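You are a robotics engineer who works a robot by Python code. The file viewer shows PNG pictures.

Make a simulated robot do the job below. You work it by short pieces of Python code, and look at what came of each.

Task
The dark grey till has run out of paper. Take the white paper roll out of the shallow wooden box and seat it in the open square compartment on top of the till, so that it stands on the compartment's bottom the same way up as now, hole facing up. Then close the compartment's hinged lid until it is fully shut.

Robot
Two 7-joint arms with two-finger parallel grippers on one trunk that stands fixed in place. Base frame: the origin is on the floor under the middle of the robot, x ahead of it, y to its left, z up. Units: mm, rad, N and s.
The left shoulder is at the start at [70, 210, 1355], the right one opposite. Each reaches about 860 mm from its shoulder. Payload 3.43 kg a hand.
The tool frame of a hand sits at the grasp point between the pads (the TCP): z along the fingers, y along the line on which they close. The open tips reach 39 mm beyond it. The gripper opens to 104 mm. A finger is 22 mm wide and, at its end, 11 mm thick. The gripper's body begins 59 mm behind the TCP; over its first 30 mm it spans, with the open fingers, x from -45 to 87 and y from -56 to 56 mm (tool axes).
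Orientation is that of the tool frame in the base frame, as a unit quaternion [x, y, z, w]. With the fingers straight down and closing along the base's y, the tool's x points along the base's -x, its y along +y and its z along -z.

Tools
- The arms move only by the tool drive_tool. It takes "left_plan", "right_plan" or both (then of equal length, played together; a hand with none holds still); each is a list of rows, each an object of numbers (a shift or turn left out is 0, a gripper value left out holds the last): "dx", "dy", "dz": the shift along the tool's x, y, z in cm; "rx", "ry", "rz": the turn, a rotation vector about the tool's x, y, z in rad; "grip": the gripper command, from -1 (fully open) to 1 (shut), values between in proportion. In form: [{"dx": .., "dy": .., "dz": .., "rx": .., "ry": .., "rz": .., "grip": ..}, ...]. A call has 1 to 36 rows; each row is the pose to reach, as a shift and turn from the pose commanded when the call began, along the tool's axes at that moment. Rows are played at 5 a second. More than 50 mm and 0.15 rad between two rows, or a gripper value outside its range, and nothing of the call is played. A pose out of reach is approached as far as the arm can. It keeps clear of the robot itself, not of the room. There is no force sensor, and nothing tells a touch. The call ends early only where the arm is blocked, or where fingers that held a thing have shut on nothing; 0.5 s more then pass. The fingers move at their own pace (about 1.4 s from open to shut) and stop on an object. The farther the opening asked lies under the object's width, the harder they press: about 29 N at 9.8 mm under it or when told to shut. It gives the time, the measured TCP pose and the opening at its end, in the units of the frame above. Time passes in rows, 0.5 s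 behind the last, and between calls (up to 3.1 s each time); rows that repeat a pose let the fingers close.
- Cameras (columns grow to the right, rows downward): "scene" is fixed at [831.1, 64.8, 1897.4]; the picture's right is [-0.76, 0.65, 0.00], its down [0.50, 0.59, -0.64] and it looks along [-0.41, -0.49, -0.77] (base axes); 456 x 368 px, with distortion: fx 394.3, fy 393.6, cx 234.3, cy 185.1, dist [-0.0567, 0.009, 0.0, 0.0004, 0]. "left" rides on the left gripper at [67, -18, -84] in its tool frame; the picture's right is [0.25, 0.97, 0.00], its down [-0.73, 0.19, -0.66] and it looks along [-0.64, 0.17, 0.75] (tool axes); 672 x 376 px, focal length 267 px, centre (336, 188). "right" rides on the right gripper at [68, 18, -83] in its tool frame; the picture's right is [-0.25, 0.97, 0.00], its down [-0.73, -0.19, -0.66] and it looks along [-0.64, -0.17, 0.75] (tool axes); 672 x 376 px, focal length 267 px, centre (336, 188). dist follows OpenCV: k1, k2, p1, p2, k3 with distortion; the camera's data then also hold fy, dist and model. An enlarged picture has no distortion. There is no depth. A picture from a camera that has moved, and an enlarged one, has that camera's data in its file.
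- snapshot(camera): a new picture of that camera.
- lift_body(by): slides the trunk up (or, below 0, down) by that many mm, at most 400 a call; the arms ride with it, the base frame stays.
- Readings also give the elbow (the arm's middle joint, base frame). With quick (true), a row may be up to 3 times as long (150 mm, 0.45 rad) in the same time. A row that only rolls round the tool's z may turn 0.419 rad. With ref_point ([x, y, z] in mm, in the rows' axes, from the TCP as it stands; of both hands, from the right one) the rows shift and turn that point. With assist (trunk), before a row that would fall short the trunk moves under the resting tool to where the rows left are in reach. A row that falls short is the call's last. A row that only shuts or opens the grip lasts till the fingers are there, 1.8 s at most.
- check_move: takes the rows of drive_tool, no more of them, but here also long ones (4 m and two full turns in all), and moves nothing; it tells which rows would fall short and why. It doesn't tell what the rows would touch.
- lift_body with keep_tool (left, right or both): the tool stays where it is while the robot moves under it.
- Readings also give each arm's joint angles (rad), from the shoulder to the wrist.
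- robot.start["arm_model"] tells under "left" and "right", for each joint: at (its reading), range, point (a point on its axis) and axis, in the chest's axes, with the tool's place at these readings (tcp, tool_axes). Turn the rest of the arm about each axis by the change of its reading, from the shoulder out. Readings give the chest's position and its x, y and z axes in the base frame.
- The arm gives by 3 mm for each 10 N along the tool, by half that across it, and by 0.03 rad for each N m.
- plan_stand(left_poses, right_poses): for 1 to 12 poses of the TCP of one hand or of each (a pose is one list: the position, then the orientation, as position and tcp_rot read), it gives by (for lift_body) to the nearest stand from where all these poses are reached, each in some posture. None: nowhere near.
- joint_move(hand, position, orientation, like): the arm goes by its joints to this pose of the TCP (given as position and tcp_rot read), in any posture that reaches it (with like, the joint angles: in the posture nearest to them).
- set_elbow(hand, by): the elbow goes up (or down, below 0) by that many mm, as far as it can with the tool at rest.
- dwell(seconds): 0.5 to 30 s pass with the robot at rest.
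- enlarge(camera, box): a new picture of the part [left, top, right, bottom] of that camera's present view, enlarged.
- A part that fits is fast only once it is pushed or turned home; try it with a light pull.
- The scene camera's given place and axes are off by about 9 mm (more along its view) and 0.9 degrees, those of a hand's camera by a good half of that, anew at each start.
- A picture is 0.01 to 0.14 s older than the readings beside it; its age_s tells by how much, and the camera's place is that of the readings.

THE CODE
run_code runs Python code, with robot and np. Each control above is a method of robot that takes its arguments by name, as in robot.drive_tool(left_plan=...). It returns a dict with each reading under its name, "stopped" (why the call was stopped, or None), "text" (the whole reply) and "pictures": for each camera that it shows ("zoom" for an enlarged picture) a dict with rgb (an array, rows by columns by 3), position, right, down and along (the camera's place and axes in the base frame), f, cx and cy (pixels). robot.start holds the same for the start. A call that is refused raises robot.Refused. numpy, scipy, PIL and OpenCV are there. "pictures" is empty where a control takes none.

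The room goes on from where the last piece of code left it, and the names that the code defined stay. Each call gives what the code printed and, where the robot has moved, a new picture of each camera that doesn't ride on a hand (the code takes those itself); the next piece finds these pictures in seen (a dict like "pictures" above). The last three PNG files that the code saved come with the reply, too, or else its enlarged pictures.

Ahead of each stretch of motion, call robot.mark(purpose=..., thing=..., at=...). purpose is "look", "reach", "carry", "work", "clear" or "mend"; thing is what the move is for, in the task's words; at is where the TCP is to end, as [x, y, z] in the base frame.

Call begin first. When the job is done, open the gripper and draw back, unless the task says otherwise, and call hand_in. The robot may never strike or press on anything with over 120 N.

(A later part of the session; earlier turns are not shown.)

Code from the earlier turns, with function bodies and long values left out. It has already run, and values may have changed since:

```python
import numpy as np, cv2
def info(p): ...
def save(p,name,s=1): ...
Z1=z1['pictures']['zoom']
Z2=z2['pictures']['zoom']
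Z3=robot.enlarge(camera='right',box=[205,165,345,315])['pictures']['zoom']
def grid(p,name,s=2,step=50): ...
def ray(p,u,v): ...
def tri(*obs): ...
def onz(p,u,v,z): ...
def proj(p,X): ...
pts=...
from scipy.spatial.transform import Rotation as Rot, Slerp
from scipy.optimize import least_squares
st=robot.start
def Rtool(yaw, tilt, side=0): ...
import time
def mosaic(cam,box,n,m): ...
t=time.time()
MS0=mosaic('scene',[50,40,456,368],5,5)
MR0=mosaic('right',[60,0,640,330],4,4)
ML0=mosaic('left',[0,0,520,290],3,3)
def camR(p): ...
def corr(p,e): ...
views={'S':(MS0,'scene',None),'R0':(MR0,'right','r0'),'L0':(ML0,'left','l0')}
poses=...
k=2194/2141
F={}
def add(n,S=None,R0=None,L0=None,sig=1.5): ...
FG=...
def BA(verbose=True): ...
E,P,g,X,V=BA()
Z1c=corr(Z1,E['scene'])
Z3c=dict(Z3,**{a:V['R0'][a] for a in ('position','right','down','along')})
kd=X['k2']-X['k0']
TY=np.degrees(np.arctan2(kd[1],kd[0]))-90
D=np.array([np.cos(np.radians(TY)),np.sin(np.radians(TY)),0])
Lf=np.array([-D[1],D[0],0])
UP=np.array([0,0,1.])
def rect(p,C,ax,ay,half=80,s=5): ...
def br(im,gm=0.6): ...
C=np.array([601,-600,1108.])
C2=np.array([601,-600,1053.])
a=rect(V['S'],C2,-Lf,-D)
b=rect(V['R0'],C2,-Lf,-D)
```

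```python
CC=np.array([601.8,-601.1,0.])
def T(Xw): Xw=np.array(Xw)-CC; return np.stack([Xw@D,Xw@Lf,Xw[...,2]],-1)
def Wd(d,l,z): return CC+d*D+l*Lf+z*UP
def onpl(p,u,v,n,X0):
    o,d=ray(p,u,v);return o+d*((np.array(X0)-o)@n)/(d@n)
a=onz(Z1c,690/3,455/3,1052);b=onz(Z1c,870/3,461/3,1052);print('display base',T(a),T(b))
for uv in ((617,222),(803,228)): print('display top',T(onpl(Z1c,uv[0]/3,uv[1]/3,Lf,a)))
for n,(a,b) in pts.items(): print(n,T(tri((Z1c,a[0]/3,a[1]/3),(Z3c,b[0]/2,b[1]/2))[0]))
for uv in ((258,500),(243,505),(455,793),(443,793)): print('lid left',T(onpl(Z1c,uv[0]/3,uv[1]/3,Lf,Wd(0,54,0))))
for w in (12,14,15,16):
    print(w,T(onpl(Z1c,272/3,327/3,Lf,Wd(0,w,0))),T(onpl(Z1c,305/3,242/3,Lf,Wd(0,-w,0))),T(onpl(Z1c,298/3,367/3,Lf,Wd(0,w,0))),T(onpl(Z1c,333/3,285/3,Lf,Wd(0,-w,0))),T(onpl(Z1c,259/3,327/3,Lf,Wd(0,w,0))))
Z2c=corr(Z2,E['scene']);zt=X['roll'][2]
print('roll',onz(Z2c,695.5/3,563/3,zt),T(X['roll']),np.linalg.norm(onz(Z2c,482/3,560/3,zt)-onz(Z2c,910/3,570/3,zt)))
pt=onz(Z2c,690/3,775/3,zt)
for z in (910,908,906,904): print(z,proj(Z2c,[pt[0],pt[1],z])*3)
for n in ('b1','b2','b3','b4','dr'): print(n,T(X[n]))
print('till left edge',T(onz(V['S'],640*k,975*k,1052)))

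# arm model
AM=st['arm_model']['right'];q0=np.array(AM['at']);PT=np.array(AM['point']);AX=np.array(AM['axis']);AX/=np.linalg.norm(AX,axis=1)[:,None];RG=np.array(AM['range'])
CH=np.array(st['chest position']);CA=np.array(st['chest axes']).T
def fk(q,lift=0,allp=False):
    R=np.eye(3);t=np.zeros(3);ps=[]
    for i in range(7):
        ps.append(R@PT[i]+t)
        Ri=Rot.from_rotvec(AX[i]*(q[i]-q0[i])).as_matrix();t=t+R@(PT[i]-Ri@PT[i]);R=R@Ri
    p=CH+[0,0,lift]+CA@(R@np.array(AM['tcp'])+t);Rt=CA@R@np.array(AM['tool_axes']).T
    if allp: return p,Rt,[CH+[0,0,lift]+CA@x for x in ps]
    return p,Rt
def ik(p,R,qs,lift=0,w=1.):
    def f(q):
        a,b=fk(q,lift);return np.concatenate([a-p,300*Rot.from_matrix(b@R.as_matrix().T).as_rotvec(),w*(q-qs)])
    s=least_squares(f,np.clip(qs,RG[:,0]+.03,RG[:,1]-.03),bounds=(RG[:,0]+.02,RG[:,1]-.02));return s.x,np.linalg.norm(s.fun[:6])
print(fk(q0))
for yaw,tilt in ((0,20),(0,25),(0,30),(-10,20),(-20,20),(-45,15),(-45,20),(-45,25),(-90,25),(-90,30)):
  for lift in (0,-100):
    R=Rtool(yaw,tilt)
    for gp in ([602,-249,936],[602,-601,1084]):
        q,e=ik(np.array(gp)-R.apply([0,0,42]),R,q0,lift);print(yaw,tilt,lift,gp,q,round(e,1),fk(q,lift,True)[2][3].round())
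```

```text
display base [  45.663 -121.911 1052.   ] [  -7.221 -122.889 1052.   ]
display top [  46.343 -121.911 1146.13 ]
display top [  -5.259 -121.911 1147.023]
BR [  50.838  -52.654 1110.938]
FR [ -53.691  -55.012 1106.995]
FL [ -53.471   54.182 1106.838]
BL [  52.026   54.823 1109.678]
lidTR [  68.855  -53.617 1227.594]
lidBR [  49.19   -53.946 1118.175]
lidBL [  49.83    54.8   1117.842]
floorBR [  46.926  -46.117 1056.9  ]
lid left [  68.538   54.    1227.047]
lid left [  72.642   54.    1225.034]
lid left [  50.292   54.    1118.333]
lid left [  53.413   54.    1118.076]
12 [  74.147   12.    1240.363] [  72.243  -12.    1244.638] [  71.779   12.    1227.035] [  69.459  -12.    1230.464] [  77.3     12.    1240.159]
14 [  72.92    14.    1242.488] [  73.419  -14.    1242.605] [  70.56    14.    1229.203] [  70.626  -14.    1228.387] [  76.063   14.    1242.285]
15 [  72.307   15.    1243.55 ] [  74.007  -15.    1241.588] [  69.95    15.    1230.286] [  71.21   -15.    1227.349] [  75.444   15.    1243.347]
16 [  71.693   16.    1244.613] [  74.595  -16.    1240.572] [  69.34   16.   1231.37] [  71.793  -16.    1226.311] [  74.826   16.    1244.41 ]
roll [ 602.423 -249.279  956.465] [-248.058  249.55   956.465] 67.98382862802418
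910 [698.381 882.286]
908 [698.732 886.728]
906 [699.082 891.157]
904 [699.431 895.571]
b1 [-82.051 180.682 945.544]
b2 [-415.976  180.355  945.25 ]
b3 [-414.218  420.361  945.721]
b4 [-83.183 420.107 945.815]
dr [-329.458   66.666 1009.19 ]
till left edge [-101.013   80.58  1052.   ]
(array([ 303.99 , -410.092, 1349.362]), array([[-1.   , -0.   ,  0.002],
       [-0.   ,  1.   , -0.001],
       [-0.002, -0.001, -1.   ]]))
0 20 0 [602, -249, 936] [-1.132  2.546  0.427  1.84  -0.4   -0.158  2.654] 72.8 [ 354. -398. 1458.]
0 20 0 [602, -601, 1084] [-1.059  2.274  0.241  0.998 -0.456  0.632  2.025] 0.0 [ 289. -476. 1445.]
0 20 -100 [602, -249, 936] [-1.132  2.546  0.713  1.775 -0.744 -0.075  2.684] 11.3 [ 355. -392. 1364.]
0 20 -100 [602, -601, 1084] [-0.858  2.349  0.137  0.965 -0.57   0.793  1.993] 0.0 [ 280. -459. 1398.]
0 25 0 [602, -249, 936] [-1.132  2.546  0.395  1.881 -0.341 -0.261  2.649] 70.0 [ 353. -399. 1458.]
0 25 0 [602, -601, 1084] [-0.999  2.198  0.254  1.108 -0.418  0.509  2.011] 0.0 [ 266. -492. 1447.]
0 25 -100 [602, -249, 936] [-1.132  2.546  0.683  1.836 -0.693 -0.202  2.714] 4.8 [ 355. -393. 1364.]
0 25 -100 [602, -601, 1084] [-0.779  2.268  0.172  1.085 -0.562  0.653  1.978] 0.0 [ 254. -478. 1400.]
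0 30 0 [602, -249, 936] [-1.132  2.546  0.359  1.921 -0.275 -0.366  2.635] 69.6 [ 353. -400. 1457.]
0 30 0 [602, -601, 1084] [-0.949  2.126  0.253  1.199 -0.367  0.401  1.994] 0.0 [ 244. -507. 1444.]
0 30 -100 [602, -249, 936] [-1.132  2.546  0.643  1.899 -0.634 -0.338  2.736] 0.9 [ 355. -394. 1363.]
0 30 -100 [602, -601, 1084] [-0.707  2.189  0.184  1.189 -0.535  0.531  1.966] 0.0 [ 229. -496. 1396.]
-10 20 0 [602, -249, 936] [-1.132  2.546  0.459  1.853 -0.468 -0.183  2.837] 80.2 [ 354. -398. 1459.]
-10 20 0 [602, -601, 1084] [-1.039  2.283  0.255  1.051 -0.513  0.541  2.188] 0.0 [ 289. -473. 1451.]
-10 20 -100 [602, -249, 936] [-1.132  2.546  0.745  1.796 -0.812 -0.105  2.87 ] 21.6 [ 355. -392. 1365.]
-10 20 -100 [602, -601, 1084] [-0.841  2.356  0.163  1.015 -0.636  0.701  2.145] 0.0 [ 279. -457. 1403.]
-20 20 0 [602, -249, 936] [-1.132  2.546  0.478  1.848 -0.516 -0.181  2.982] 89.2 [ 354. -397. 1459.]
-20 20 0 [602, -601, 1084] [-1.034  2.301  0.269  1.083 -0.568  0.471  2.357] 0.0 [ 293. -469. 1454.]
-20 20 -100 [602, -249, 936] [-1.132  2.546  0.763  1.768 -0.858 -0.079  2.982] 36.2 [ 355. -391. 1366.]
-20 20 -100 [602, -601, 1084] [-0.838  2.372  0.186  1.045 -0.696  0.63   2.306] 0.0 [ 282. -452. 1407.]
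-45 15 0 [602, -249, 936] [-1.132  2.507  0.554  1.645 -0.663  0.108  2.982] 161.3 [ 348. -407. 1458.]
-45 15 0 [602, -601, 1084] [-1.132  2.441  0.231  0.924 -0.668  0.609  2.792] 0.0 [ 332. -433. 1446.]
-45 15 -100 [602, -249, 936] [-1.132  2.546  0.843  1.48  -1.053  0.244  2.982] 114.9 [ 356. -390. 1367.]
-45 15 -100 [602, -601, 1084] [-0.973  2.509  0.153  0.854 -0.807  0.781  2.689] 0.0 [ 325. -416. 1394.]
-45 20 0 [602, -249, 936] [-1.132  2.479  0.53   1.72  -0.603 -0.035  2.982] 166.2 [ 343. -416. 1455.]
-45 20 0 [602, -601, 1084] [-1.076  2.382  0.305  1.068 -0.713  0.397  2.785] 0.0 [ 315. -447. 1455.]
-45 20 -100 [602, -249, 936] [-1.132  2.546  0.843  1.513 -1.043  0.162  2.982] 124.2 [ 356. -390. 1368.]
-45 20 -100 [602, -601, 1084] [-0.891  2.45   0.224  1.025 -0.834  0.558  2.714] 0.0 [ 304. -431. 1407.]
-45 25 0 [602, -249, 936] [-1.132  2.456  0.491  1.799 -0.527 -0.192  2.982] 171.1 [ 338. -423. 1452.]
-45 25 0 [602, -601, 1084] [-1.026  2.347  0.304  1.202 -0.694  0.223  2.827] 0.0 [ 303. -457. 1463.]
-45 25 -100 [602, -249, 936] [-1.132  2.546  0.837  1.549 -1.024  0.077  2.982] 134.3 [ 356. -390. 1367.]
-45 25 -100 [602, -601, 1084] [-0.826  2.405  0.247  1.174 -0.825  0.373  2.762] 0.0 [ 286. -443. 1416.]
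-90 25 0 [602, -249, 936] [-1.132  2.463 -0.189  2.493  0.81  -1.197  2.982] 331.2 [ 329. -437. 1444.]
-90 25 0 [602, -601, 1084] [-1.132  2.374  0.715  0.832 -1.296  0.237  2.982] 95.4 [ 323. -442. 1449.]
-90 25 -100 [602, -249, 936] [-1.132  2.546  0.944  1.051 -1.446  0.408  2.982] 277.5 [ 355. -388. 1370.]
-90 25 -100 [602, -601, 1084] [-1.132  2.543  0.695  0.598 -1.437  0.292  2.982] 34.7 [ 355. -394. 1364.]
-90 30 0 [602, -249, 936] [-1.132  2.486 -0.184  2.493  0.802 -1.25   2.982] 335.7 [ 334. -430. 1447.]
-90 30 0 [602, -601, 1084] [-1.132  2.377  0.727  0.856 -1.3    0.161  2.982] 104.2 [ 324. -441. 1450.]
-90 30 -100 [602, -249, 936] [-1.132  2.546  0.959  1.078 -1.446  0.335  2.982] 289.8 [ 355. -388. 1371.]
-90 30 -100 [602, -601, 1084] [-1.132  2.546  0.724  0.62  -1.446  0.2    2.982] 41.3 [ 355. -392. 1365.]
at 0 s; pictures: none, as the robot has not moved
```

```python
t0,Rr0,_=poses['r0']
for uv in ((1755,353),(1865,465),(1930,472),(2040,585),(2528,1055)):
    print('finger profile',Rr0.inv().apply(onpl(V['R0'],*uv,Rr0.apply([1,0,0]),t0+Rr0.apply([10,0,0]))-t0))
def tcp(tip,R,ext=39): return np.array(tip,float)-R.apply([0,0,ext])
for lift in (-150,-200,-250):
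    q=q0
    for nm,gp,R,lf in (('above',[576,-249,1012-lift],Rtool(0,23),0),('grasp',[607,-249,938],Rtool(0,23),lift),('over',[607,-601,1180],Rtool(0,23),lift),('in',[607,-601,1085],Rtool(0,23),lift),
                    ('overlid',Wd(90,0,1265),Rtool(-45,30),lift),('overlid',Wd(90,0,1265),Rtool(-45,35),lift),('behind',Wd(100,0,1228),Rtool(-45,35),lift),('behind',Wd(100,0,1228),Rtool(-45,40),lift),('shut',Wd(-40,0,1120),Rtool(-45,25),lift)):
        q,e=ik(tcp(gp,R),R,q,lf);print(lift,nm,q,round(e,1),fk(q,lf,True)[2][3].round())
from scipy.interpolate import CubicSpline, PchipInterpolator
cur={'p':np.array(st['right_position']),'R':Rot.from_quat(st['right_tcp_rot']),'gap':104.}
def upd(r):
    cur.update(p=np.array(r['right_position']),R=Rot.from_quat(r['right_tcp_rot']),gap=r['right_finger_gap'],q=np.array(r['right_joint angles']))
    print(r['stopped'],'t',r['time_s'],cur['p'],r['right_tcp_rot'],cur['gap'],cur['q'],r.get('chest position'))
def gcmd(w): return float(np.clip(1-2*w/104,-1,1))
def rows_of(Ps,Rs,Gs=None,base=None):
    p0,R0_=base or (cur['p'],cur['R']);out=[]
    for i,(p,R) in enumerate(zip(Ps,Rs)):
        d=R0_.inv().apply(np.array(p)-p0)/10;r=(R0_.inv()*R).as_rotvec()
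        row=dict(zip(('dx','dy','dz','rx','ry','rz'),map(float,list(d)+list(r))))
        if Gs is not None and Gs[i] is not None: row['grip']=Gs[i]
        out.append(row)
    return out
def ease(n,a=.3,b=None):
    b=a if b is None else b
    t=np.linspace(0,1,2001);v=np.minimum(1,np.minimum(t/a,(1-t)/b));v=np.sin(v*np.pi/2);s=np.cumsum(v);s/=s[-1]
    return np.interp(np.arange(1,n+1)/n,t,s)
def line(p,R,n,a=.3,b=None):
    s=ease(n,a,b);sl_=Slerp([0,1],Rot.concatenate([cur['R'],R]))
    return [cur['p']+(np.array(p)-cur['p'])*x for x in s],[sl_(min(1,x)) for x in s]
RG23=Rtool(0,23)
Ps,Rs=line([561,-249.3,1248],RG23,10)
rows=rows_of(Ps,Rs,[gcmd(88)]*10)
print(robot.check_move(right_plan=rows)['text'])
```

```text
finger profile [10.    61.874 38.809]
finger profile [10.    62.204 11.784]
finger profile [10.    65.982  8.394]
finger profile [10.   65.62 -9.89]
finger profile [ 10.     65.85  -51.087]
-150 above [-0.818  2.546  0.697  1.934 -0.851  0.055  2.798] 0.0 [ 308. -393. 1547.]
-150 grasp [-1.065  2.546  0.772  1.791 -0.829 -0.063  2.706] 0.0 [ 347. -391. 1335.]
-150 over [-0.72   2.497 -0.071  0.762 -0.475  1.126  2.086] 0.0 [ 279. -424. 1398.]
-150 in [-0.753  2.395 -0.     0.984 -0.432  0.854  2.105] 0.0 [ 270. -451. 1375.]
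-150 overlid [-0.793  2.546  0.201  0.555 -0.929  0.731  2.416] 63.2 [ 302. -404. 1393.]
-150 overlid [-0.804  2.546  0.315  0.545 -1.004  0.595  2.354] 45.7 [ 305. -401. 1392.]
-150 behind [-0.876  2.546  0.226  0.528 -0.877  0.668  2.457] 36.3 [ 317. -403. 1373.]
-150 behind [-0.89   2.546  0.325  0.517 -0.932  0.546  2.407] 19.3 [ 320. -401. 1371.]
-150 shut [-0.638  2.382  0.393  1.251 -1.124  0.345  2.663] 0.0 [ 250. -446. 1402.]
-200 above [-0.727  2.546  0.738  1.901 -0.923  0.172  2.778] 0.0 [ 289. -392. 1569.]
-200 grasp [-0.958  2.546  0.789  1.797 -0.89   0.034  2.713] 0.0 [ 332. -391. 1314.]
-200 over [-0.743  2.541 -0.168  0.587 -0.319  1.321  2.215] 0.0 [ 288. -414. 1349.]
-200 in [-0.705  2.464 -0.122  0.919 -0.316  0.991  2.206] 0.0 [ 270. -435. 1345.]
-200 overlid [-0.719  2.546  0.269  0.562 -1.017  0.665  2.332] 85.3 [ 288. -402. 1361.]
-200 overlid [-0.732  2.546  0.372  0.545 -1.072  0.542  2.282] 67.3 [ 291. -400. 1360.]
-200 behind [-0.795  2.546  0.268  0.537 -0.948  0.63   2.381] 56.3 [ 303. -402. 1343.]
-200 behind [-0.811  2.546  0.364  0.522 -0.994  0.513  2.335] 38.7 [ 306. -400. 1342.]
-200 shut [-0.624  2.437  0.438  1.104 -1.241  0.424  2.541] 0.0 [ 255. -430. 1366.]
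-250 above [-0.663  2.546  0.808  1.838 -1.024  0.283  2.731] 0.0 [ 274. -391. 1584.]
-250 grasp [-0.87   2.546  0.829  1.774 -0.968  0.134  2.696] 0.0 [ 317. -390. 1287.]
-250 over [-0.88   2.521 -0.172  0.19  -0.004  1.608  2.497] 3.7 [ 309. -420. 1265.]
-250 in [-0.687  2.522 -0.286  0.815 -0.021  1.143  2.448] 0.0 [ 272. -423. 1307.]
-250 overlid [-0.917  2.546 -0.312  0.055 -0.179  1.399  2.982] 83.5 [ 316. -416. 1258.]
-250 overlid [-0.92   2.546 -0.303  0.055 -0.174  1.339  2.982] 71.6 [ 317. -416. 1257.]
-250 behind [-0.982  2.546 -0.277  0.055 -0.2    1.304  2.982] 59.0 [ 326. -416. 1242.]
-250 behind [-0.988  2.546 -0.268  0.055 -0.197  1.241  2.982] 49.6 [ 327. -415. 1240.]
-250 shut [-1.053  2.546 -0.291  0.055 -0.256  1.635  2.982] 84.0 [ 335. -416. 1223.]
every row is in reach
at 0 s; pictures: scene
```

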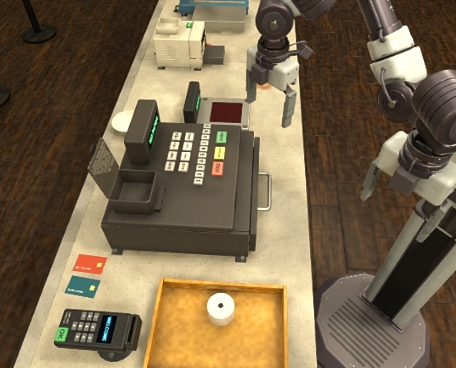

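```python
qs=np.array([-1.0,2.2,0.25,1.1,-0.42,0.5,2.0])
for lift in (60,0,-150):
  for yaw in (-45,-30):
    for tilt in (30,35,40,45,50,55):
        o=[]
        for gp in (Wd(85,0,1258),Wd(100,0,1228)):
            R=Rtool(yaw,tilt);q,e=ik(tcp(gp,R),R,qs,lift);o+=[q.round(2),round(e,1)]
        print(lift,yaw,tilt,*o)
Ps,Rs=line([561,-249.3,1218],RG23,10)
Ps+=[np.array([576,-249.3,1180]),np.array([592,-249.3,1140])];Rs+=[RG23]*2
print(robot.check_move(right_plan=rows_of(Ps,Rs))['text'])
```

```text
60 -45 30 [-1.13  2.51  0.2   0.6  -0.67  0.65  2.7 ] 0.0 [-1.13  2.52 -0.03  0.71 -0.36  0.64  2.98] 10.4
60 -45 35 [-1.06  2.43  0.37  0.79 -0.76  0.36  2.62] 0.0 [-1.13  2.49  0.1   0.75 -0.47  0.49  2.88] 0.0
60 -45 40 [-0.99  2.37  0.39  0.96 -0.74  0.16  2.66] 0.0 [-1.12  2.38  0.42  0.85 -0.68  0.19  2.65] 0.0
60 -45 45 [-0.96  2.33  0.39  1.09 -0.71 -0.01  2.69] 0.0 [-1.07  2.34  0.43  0.99 -0.65  0.01  2.68] 0.0
60 -45 50 [-0.94  2.29  0.39  1.19 -0.67 -0.17  2.71] 0.0 [-1.05  2.3   0.43  1.1  -0.61 -0.16  2.7 ] 0.0
60 -45 55 [-0.93  2.26  0.4   1.28 -0.64 -0.32  2.72] 0.0 [-1.05  2.27  0.43  1.18 -0.57 -0.31  2.7 ] 0.0
60 -30 30 [-1.09  2.42  0.27  0.64 -0.61  0.66  2.42] 0.0 [-1.13  2.47 -0.13  0.68 -0.07  0.7   2.9 ] 4.9
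60 -30 35 [-1.    2.34  0.34  0.84 -0.62  0.42  2.4 ] 0.0 [-1.13  2.36  0.37  0.72 -0.55  0.47  2.42] 0.0
60 -30 40 [-0.93  2.27  0.36  1.   -0.58  0.24  2.41] 0.0 [-1.06  2.28  0.4   0.9  -0.52  0.27  2.41] 0.0
60 -30 45 [-0.89  2.21  0.36  1.13 -0.54  0.07  2.41] 0.0 [-1.02  2.22  0.4   1.03 -0.47  0.1   2.41] 0.0
60 -30 50 [-0.86  2.16  0.36  1.23 -0.48 -0.07  2.4 ] 0.0 [-0.99  2.17  0.4   1.14 -0.41 -0.05  2.4 ] 0.0
60 -30 55 [-0.84  2.11  0.36  1.31 -0.41 -0.21  2.37] 0.0 [-0.98  2.12  0.4   1.22 -0.33 -0.18  2.37] 0.0
0 -45 30 [-1.07  2.55  0.15  0.52 -0.74  0.77  2.63] 5.8 [-1.13  2.55 -0.    0.52 -0.47  0.82  2.87] 6.2
0 -45 35 [-0.99  2.5   0.29  0.68 -0.81  0.51  2.59] 0.0 [-1.11  2.5   0.27  0.58 -0.73  0.56  2.62] 0.0
0 -45 40 [-0.91  2.43  0.35  0.88 -0.8   0.27  2.61] 0.0 [-1.02  2.43  0.37  0.79 -0.75  0.29  2.61] 0.0
0 -45 45 [-0.86  2.38  0.36  1.04 -0.78  0.09  2.65] 0.0 [-0.96  2.37  0.39  0.96 -0.72  0.1   2.65] 0.0
0 -45 50 [-0.82  2.34  0.36  1.16 -0.74 -0.08  2.68] 0.0 [-0.93  2.33  0.39  1.08 -0.69 -0.07  2.67] 0.0
0 -45 55 [-0.81  2.3   0.36  1.26 -0.71 -0.23  2.7 ] 0.0 [-0.91  2.29  0.4   1.18 -0.65 -0.23  2.69] 0.0
0 -30 30 [-1.04  2.49  0.13  0.54 -0.58  0.84  2.46] 0.0 [-1.13  2.48  0.01  0.48 -0.3   0.89  2.7 ] 0.1
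0 -30 35 [-0.93  2.4   0.28  0.75 -0.67  0.56  2.37] 0.0 [-1.05  2.41  0.29  0.65 -0.6   0.59  2.4 ] 0.0
0 -30 40 [-0.84  2.33  0.32  0.94 -0.66  0.35  2.38] 0.0 [-0.96  2.33  0.35  0.85 -0.6   0.36  2.38] 0.0
0 -30 45 [-0.78  2.26  0.33  1.08 -0.62  0.17  2.39] 0.0 [-0.89  2.26  0.36  1.01 -0.56  0.18  2.39] 0.0
0 -30 50 [-0.74  2.2   0.33  1.2  -0.57  0.02  2.39] 0.0 [-0.85  2.2   0.37  1.12 -0.5   0.03  2.38] 0.0
0 -30 55 [-0.71  2.15  0.33  1.29 -0.52 -0.13  2.37] 0.0 [-0.83  2.15  0.37  1.22 -0.44 -0.12  2.36] 0.0
-150 -45 30 [-0.8   2.55  0.23  0.56 -0.97  0.71  2.4 ] 57.8 [-1.13  2.55 -0.21  0.05 -0.26  1.3   2.98] 34.1
-150 -45 35 [-0.81  2.55  0.34  0.55 -1.03  0.58  2.34] 40.2 [-0.88  2.55  0.23  0.53 -0.88  0.67  2.46] 36.3
-150 -45 40 [-0.83  2.55  0.42  0.53 -1.06  0.47  2.31] 22.5 [-0.89  2.55  0.32  0.52 -0.93  0.55  2.41] 19.3
-150 -45 45 [-0.85  2.55  0.5   0.51 -1.07  0.37  2.28] 4.7 [-0.91  2.55  0.41  0.5  -0.96  0.44  2.37] 2.2
-150 -45 50 [-0.7   2.52  0.29  0.84 -0.88  0.28  2.55] 0.0 [-0.77  2.49  0.31  0.81 -0.83  0.26  2.55] 0.0
-150 -45 55 [-0.64  2.46  0.32  1.01 -0.85  0.09  2.59] 0.0 [-0.71  2.44  0.33  0.98 -0.8   0.06  2.59] 0.0
-150 -30 30 [-0.99  2.55 -0.27  0.18 -0.02  1.31  2.98] 18.1 [-1.04  2.53 -0.24  0.19 -0.01  1.25  2.98] 20.7
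-150 -30 35 [-0.98  2.54 -0.26  0.19 -0.02  1.25  2.97] 1.1 [-1.04  2.52 -0.23  0.19 -0.01  1.19  2.98] 3.9
-150 -30 40 [-0.81  2.55  0.08  0.51 -0.66  0.86  2.39] 4.0 [-0.9   2.53  0.04  0.45 -0.53  0.88  2.49] 0.0
-150 -30 45 [-0.71  2.48  0.22  0.71 -0.73  0.59  2.33] 0.0 [-0.78  2.46  0.24  0.68 -0.68  0.57  2.34] 0.0
-150 -30 50 [-0.62  2.4   0.29  0.9  -0.73  0.36  2.33] 0.0 [-0.69  2.37  0.31  0.88 -0.68  0.34  2.33] 0.0
-150 -30 55 [-0.55  2.33  0.31  1.06 -0.69  0.18  2.34] 0.0 [-0.62  2.31  0.32  1.03 -0.64  0.16  2.34] 0.0
every row is in reach
at 0 s; pictures: scene
```

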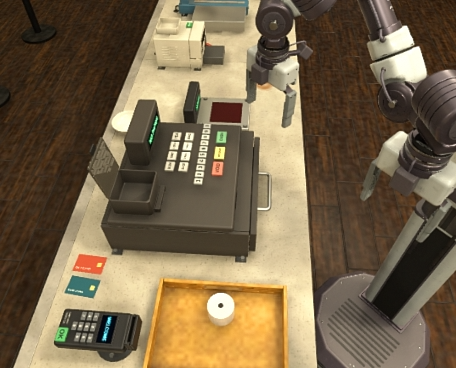

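```python
robot.mark(purpose='reach',thing='white paper roll',at=[592,-249,975])
Ps,Rs=line([566,-249.3,1218],RG23,10)
r=robot.drive_tool(right_plan=rows_of(Ps,Rs,[gcmd(88)]*10));upd(r);print(r['text'])
if r['stopped'] is None:
    r=robot.lift_body(by=-170);upd(r);print(r['text'])
R1=robot.snapshot(camera='right')['pictures']['right'];save(R1,'a.png',2)
```

```text
None t 3.2 [ 562.9 -249.7 1217.3] [0.002, 0.98, 0.001, 0.2] 88.1 [-0.85   2.485  0.871  1.92  -1.019  0.07   2.77 ] [4.9, -2.7, 1354.3]
time_s: 3.2
left_position: [376.2, -43.8, 1390.8]
left_tcp_rot: [0.0, 1.0, 0.001, -0.001]
left_finger_gap: 104.0
left_joint angles: [2.883, -0.065, -2.272, 1.785, -0.363, 1.114, -2.609]
left_elbow: [179.7, 165.2, 1689.8]
right_position: [562.9, -249.7, 1217.3]
right_tcp_rot: [0.002, 0.98, 0.001, 0.2]
right_finger_gap: 88.1
right_joint angles: [-0.85, 2.485, 0.871, 1.92, -1.019, 0.07, 2.77]
right_elbow: [308.0, -409.0, 1534.7]
right joints allow a turn about the tool's z of: [0.175, -5.76]
trunk travel left (down, up): [-850.0, 90.0]
chest position: [4.9, -2.7, 1354.3]
chest axes: [[1.0, 0.0, -0.0033], [0.0, 1.0, 0.0015], [0.0033, -0.0015, 1.0]]
None t 5.9 [ 564.5 -248.9 1048.7] [0.001, 0.98, 0.001, 0.2] 88.1 [-0.855  2.485  0.873  1.916 -1.021  0.07   2.766] [4.3, -1.9, 1185.7]
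time_s: 5.9
left_position: [375.6, -41.8, 1221.7]
left_tcp_rot: [0.0, 1.0, 0.001, -0.001]
left_finger_gap: 104.0
left_joint angles: [2.88, -0.065, -2.271, 1.785, -0.367, 1.112, -2.611]
left_elbow: [178.3, 163.7, 1524.3]
right_position: [564.5, -248.9, 1048.7]
right_tcp_rot: [0.001, 0.98, 0.001, 0.2]
right_finger_gap: 88.1
right_joint angles: [-0.855, 2.485, 0.873, 1.916, -1.021, 0.07, 2.766]
right_elbow: [304.5, -408.6, 1367.4]
trunk travel left (down, up): [-680.0, 260.0]
chest position: [4.3, -1.9, 1185.7]
chest axes: [[1.0, 0.0, -0.0031], [0.0, 1.0, 0.0013], [0.0031, -0.0013, 1.0]]
at 6 s; pictures: scene, a.png
```

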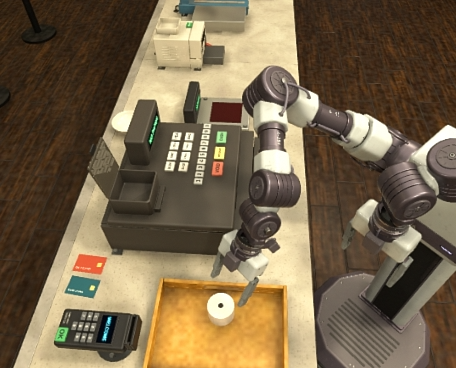

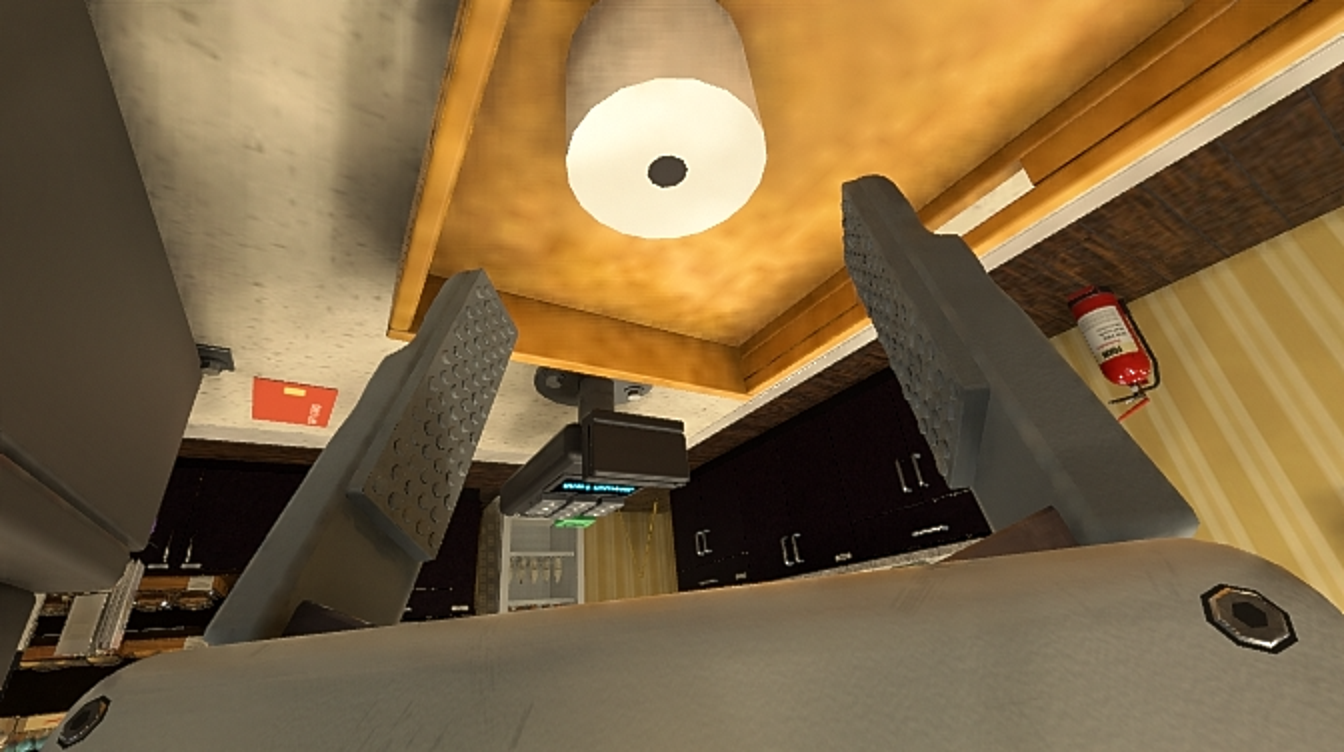

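```python
R1c=corr(R1,E['right'])
print(proj(R1c,X['roll'])*2,tri((R1c,667.5/2,171.5/2),(V['S'],905.5*k,1390.5*k)),onz(R1c,667.5/2,171.5/2,956.5))
for n in ('cr','cr1','cr2','cr3','cr4','b1','b4'): print(n,proj(R1c,X[n])*2)
def fingerpts(gap,ext=39.4):
    return [[cur['p']+cur['R'].apply([sx*10.5,sy*(gap/2+.7),z]) for sx,z in ((1,ext),(-1,ext),(-1,ext-69.2),(1,ext-69.2),(1,ext))] for sy in (-1,1)]
def overlay(p,lines,name,s=2,gain=1):
    im=cv2.resize(np.ascontiguousarray(p['rgb']),None,fx=s,fy=s,interpolation=cv2.INTER_CUBIC)
    im=np.clip(im*float(gain),0,255).astype(np.uint8)
    for L in lines:
        uv=(proj(p,np.array(L))*s-.5)*16
        cv2.polylines(im,[uv.astype(np.int32)],False,(0,255,0),1,cv2.LINE_AA,4)
    save(im,name)
def circ(c,r,z): 
    a=np.linspace(0,2*np.pi,49);return np.stack([c[0]+r*np.cos(a),c[1]+r*np.sin(a),a*0+z],1)
Ls=fingerpts(88)+[circ(X['roll'],34,956.5),circ(X['roll'],34,906.5)]
overlay(R1c,Ls,'a.png')
Zs=corr(robot.enlarge(camera='scene',box=[185,240,285,335])['pictures']['zoom'],E['scene'])
overlay(Zs,Ls,'b.png',3)
```

```text
[664.321 166.268] (array([ 602.92 , -248.599,  958.579]), [0.2, 0.2]) [ 604.764 -248.733  956.5  ]
cr [291.182 389.273]
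cr1 [248.395 416.655]
cr2 [250.322 375.3  ]
cr3 [335.156 387.828]
cr4 [322.728 425.743]
b1 [384.314 332.271]
b4 [746.815 397.934]
at 6 s; pictures: a.png, b.png
```

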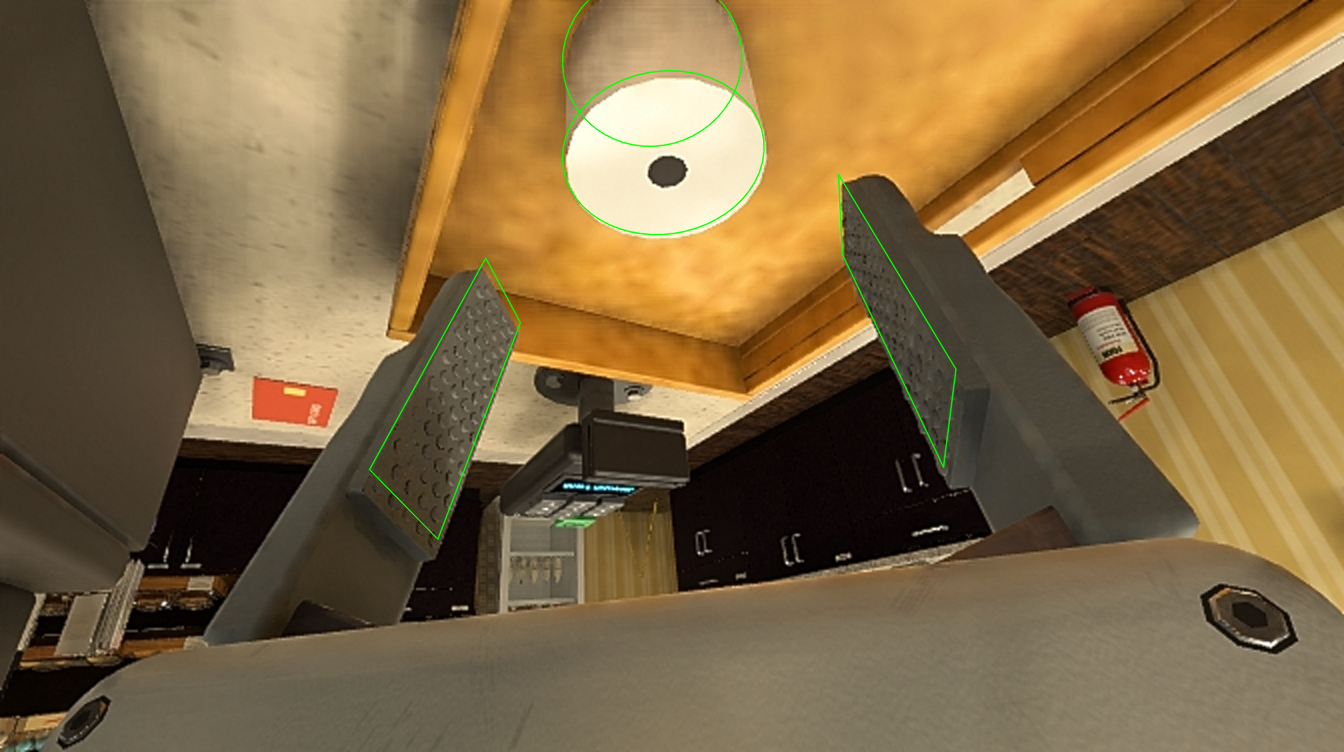

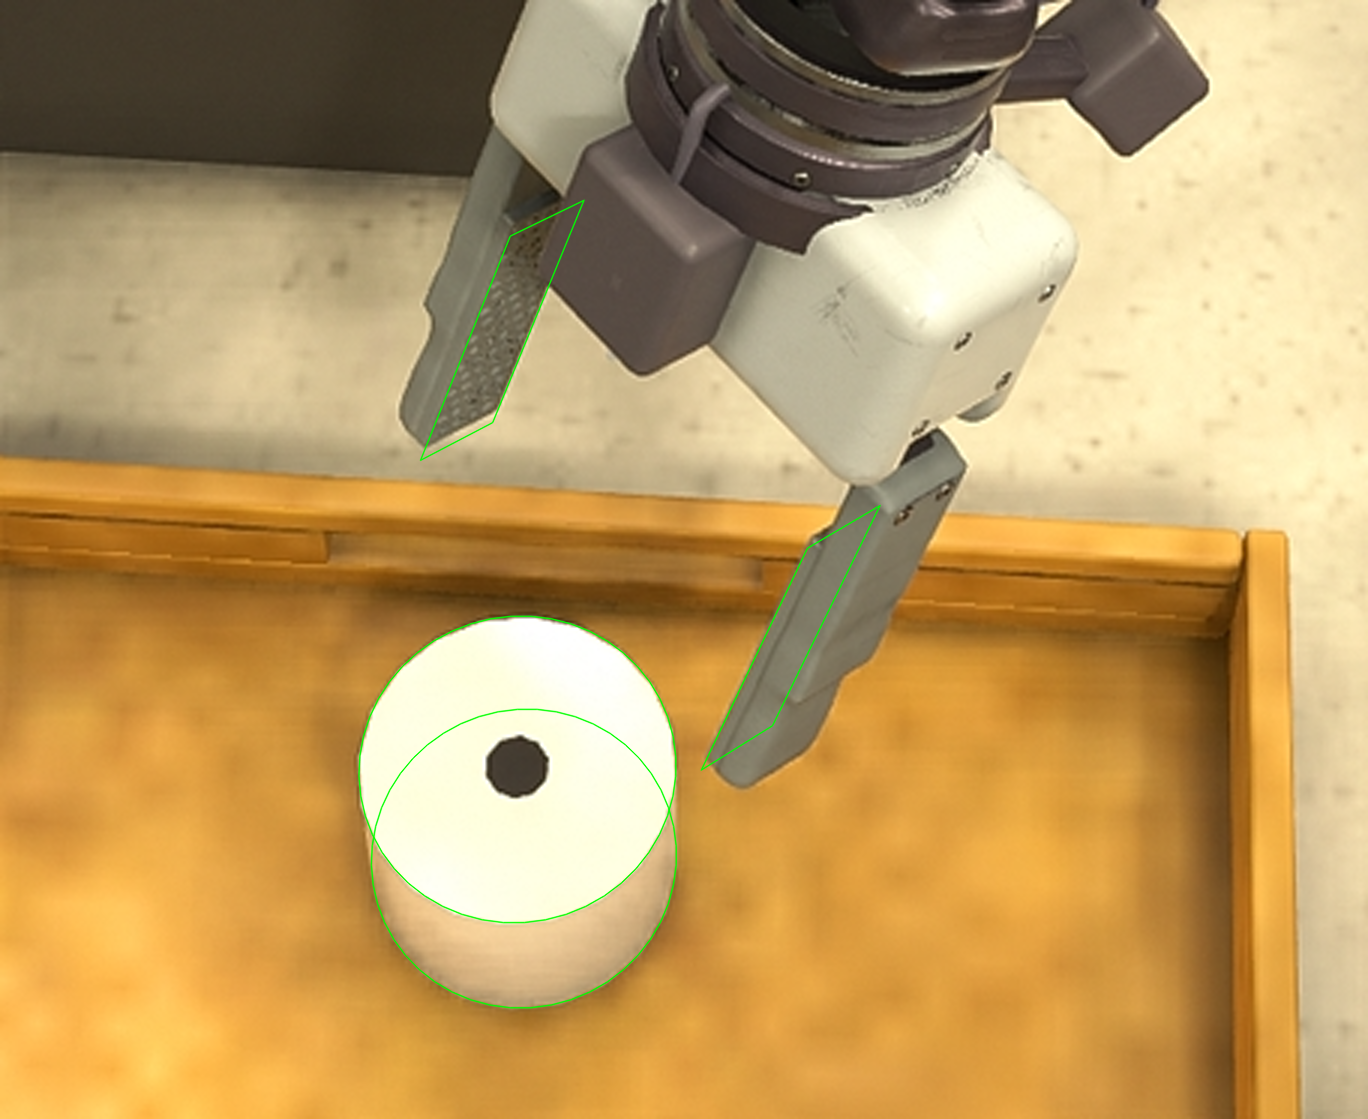

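```python
MR1=mosaic('right',[90,0,520,300],3,3)
MR1c=corr(MR1,E['right'])
overlay(MR1c,fingerpts(88,34.8),'a.png',1)
print(MR1['rgb'].shape)
```

```text
(1091, 1707, 3)
at 6 s; pictures: a.png
```

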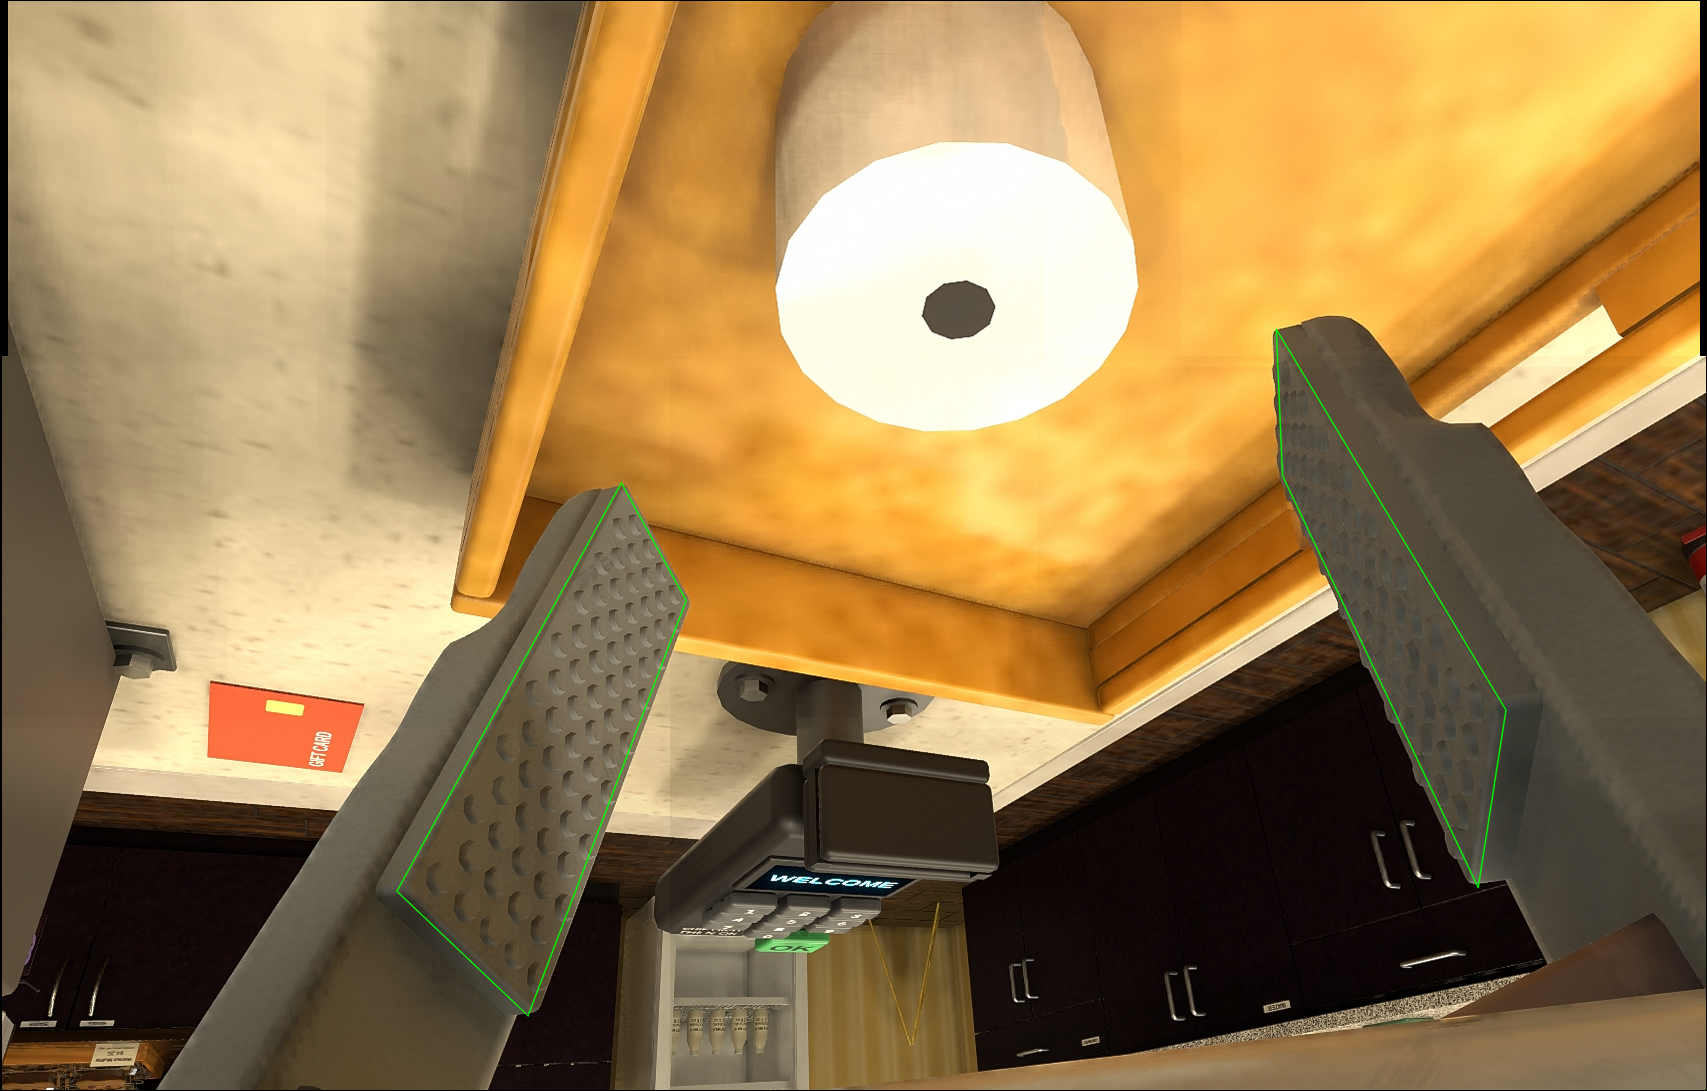

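```python
def ext(gap): return 39.4-0.2887*(104-gap)
views['R1']=(MR1,'right','r1')
poses['r1']=(cur['p']+cur['R'].apply([0,0,ext(88)-39.4]),cur['R'],88.)
for n,u,v,s in [('roll',958.5,309.5,1.5),('cr',285,708.5,1.5),('cr1',207,756.5,1.5),('cr2',210,683.5,1.5),('cr3',363.5,704.5,1.5),('cr4',342,772.5,1.5),('b1',451,610,3),('b4',1107,724,3),('t5',798,921,2.5),('t3',857,916,2)]: F[n].append(('R1',u,v,s))
F['b2']=[o for o in F['b2'] if o[0]!='L0']
Zs_raw=robot.enlarge(camera='scene',box=[185,240,285,335])['pictures']['zoom'];views['S1']=(Zs_raw,'scene',None)
FG+=[('S1','r1',-1,-1,1,425/3,447/3),('S1','r1',1,-1,1,495/3,409/3),('S1','r1',-1,1,1,711/3,761/3),('S1','r1',-1,1,0,815/3,533/3),('S1','r1',-1,-1,0,514/3,221/3)]
E,P,g,X,V=BA()
for n in ('roll','cg','k5','b1'): print(n,X[n])
Z1c=corr(Z1,E['scene']);Z3c=dict(Z3,**{a:V['R0'][a] for a in ('position','right','down','along')})
for n,(a,b) in pts.items(): print(n,T(tri((Z1c,a[0]/3,a[1]/3),(Z3c,b[0]/2,b[1]/2))[0]))
```

```text
cost 20.829295712863594 157
scene [ 2.018 -1.891 -6.036] [-0.093  0.515  0.866]
right [2.792 1.936 0.46 ] [-0.286 -0.081 -0.585]
left [-0.986  0.131 -2.218] [ 0.232  0.233 -0.259]
r0 [ 0.328  0.469 -0.15 ] [-0.004  0.021  0.114]
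l0 [-0.27  -0.232  0.35 ] [-0.012  0.015  0.023]
r1 [-0.025 -0.244 -0.251] [-0.014 -0.014 -0.125]
finger [ 10.509   0.859  39.363 -30.035]
roll [ 602.527 -248.84   958.77 ]
cg [ 822.908 -535.311  903.093]
k5 [ 369.483 -607.774 1058.861]
b1 [ 671.049 -414.187  948.935]
BR [  50.203  -51.674 1112.555]
FR [ -54.098  -54.118 1108.448]
FL [ -53.955   54.95  1108.442]
BL [  51.3     55.667 1111.455]
lidTR [  68.158  -52.781 1228.934]
lidBR [  48.558  -52.976 1119.766]
lidBL [  49.108   55.634 1119.592]
floorBR [  46.3    -45.073 1058.688]
at 6 s; pictures: 104_zoom.png
```

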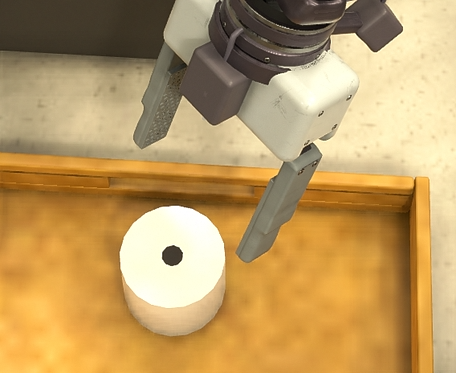

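```python
G=tcp([608,-248.8,937.8],RG23,ext(67))
robot.mark(purpose='reach',thing='white paper roll',at=[float(x) for x in G])
Ps,Rs=line(G,RG23,6,.3,.55)
r=robot.drive_tool(right_plan=rows_of(Ps+[G],Rs+[RG23],[None]*6+[1.0]));upd(r)
grasp=dict(cur)
R2=corr(robot.snapshot(camera='right')['pictures']['right'],E['right'])
Ls=fingerpts(cur['gap'],ext(cur['gap']))+[circ(X['roll'],33.8,958.8),circ(X['roll'],33.8,909)]
overlay(R2,Ls,'a.png')
Zs=corr(robot.enlarge(camera='scene',box=[175,250,275,345])['pictures']['zoom'],E['scene'])
overlay(Zs,Ls,'b.png',2)
```

```text
None t 8.8 [ 597.4 -249.3  965.5] [0.002, 0.98, -0.003, 0.199] 65.8 [-1.059  2.539  0.819  1.791 -0.885 -0.054  2.709] [3.6, -1.4, 1185.8]
at 9 s; pictures: scene, a.png, b.png
```

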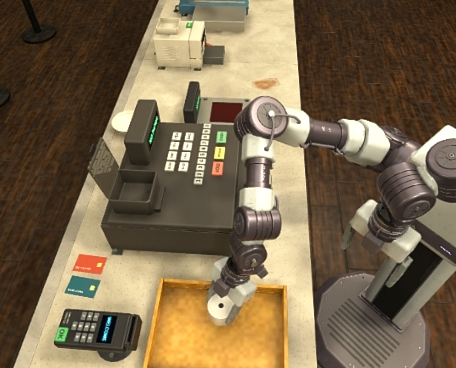

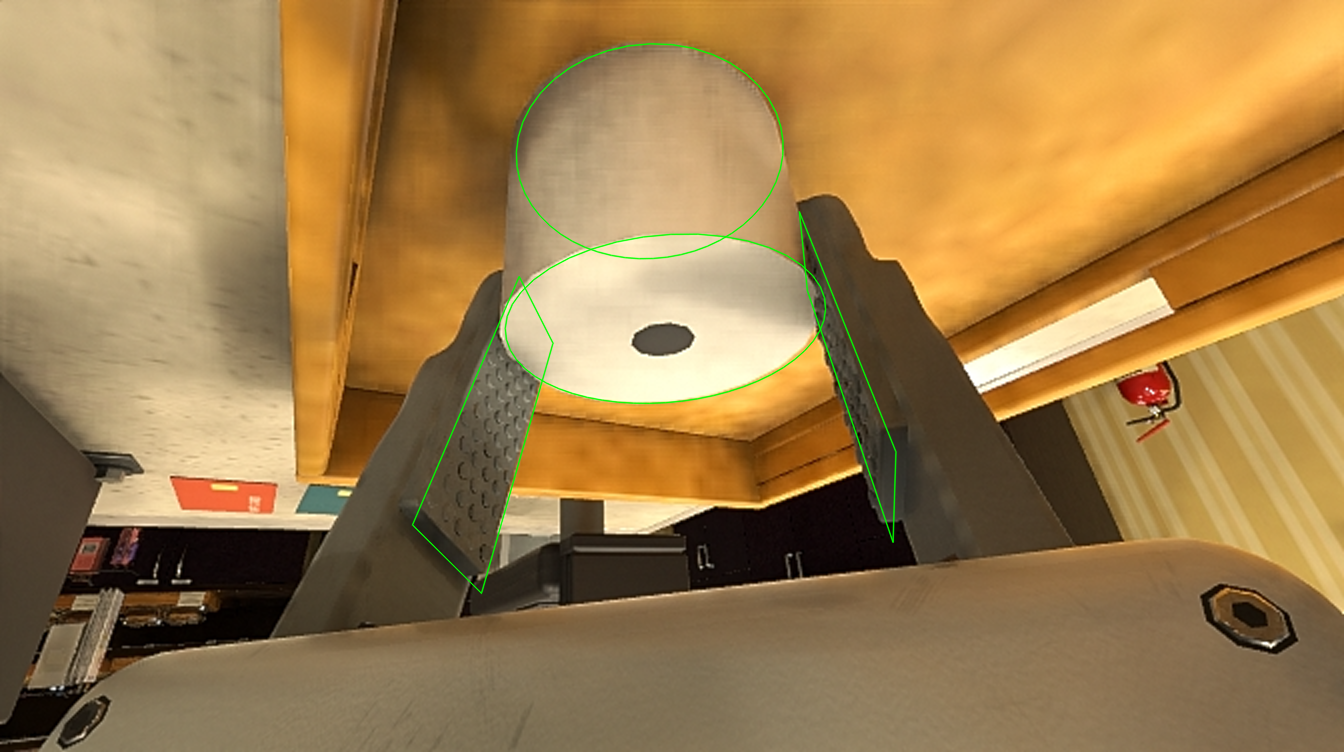

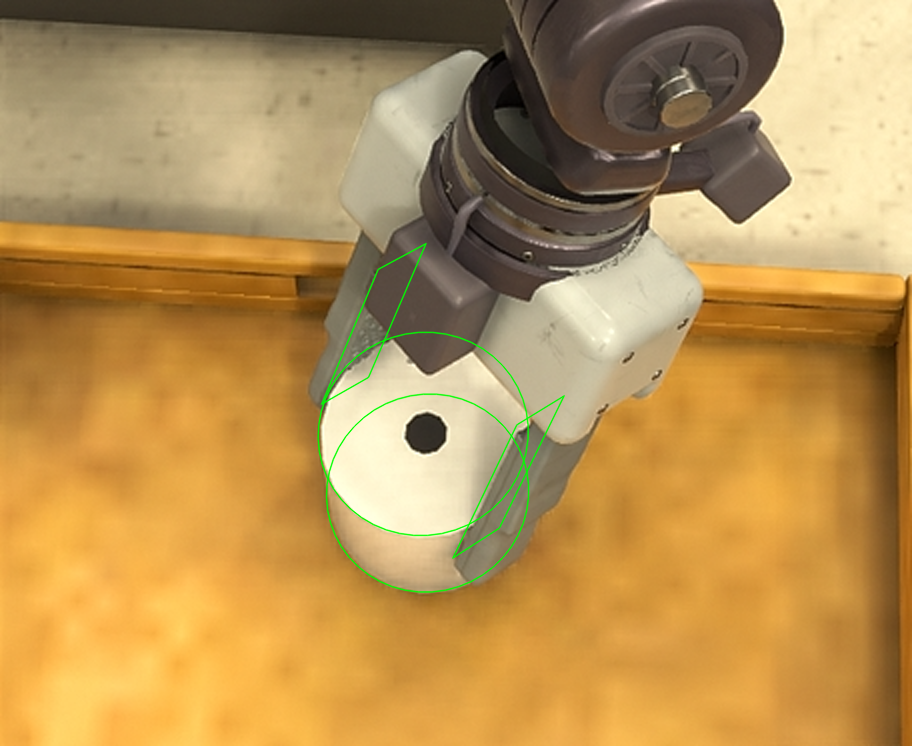

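```python
CC=np.array([602.0,-600.1,0.])
rollT=grasp['R'].inv().apply(np.array([602.5,-249.1,958.8])-grasp['p']);upT=grasp['R'].inv().apply(UP)
H=np.array([597.5,-600.2,1186.])
robot.mark(purpose='carry',thing='white paper roll',at=[598,-600,1113])
r=robot.lift_body(by=170);upd(r)
def bez(ctrl,n,a=.3,b=None):
    from math import comb
    ctrl=np.array(ctrl,float);m=len(ctrl)-1;t=np.linspace(0,1,1001)
    B=sum(comb(m,i)*(t**i*(1-t)**(m-i))[:,None]*ctrl[i] for i in range(m+1))
    s=np.r_[0,np.cumsum(np.linalg.norm(np.diff(B,axis=0),axis=1))];e=ease(n,a,b)
    return [np.array([np.interp(x*s[-1],s,B[:,j]) for j in range(3)]) for x in e],e
if r['stopped'] is None and cur['gap']>60:
    Ps,e=bez([cur['p'],cur['p']+[0,-80,75],H+[0,50,30],H],12,.3,.45)
    print(np.array(Ps).round())
    rows=rows_of(Ps,[RG23]*12)
    c=robot.check_move(right_plan=rows);print(c['text'])
    if 'every row' in c['text']:
        r=robot.drive_tool(right_plan=rows);upd(r)
def sq(h,z): return [Wd(a*h,b*h,z) for a,b in ((1,1),(1,-1),(-1,-1),(-1,1),(1,1))]
def rolllines():
    Rr=cur['R']*grasp['R'].inv();c=cur['p']+cur['R'].apply(rollT)
    return [c+Rr.apply(circ([0,0],33.8,z)) for z in (0,-49.8)]
Ls=fingerpts(cur['gap'],32.3)+rolllines()+[sq(50.2,1110),sq(54.2,1110)]
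R3raw=robot.snapshot(camera='right')['pictures']['right'];R3=corr(R3raw,E['right'])
overlay(R3,Ls,'a.png')
Zs=corr(robot.enlarge(camera='scene',box=[76,110,186,220])['pictures']['zoom'],E['scene'])
overlay(Zs,Ls,'b.png',3)
```

```text
None t 11.5 [ 597.  -247.9 1132.9] [0.002, 0.98, -0.003, 0.197] 65.8 [-1.066  2.536  0.833  1.789 -0.895 -0.056  2.704] [4.9, -2.0, 1355.6]
[[ 597. -255. 1139.]
 [ 597. -276. 1153.]
 [ 597. -309. 1170.]
 [ 597. -349. 1183.]
 [ 597. -390. 1192.]
 [ 597. -432. 1198.]
 [ 597. -474. 1202.]
 [ 597. -515. 1202.]
 [ 597. -550. 1199.]
 [ 597. -578. 1194.]
 [ 597. -595. 1189.]
 [ 598. -600. 1186.]]
every row is in reach
None t 14.9 [ 601.8 -600.8 1186. ] [-0.003, 0.98, 0.002, 0.201] 65.8 [-0.981  2.227  0.494  0.953 -0.791  0.586  1.785] [4.5, -4.1, 1354.9]
at 15 s; pictures: scene, a.png, b.png
```

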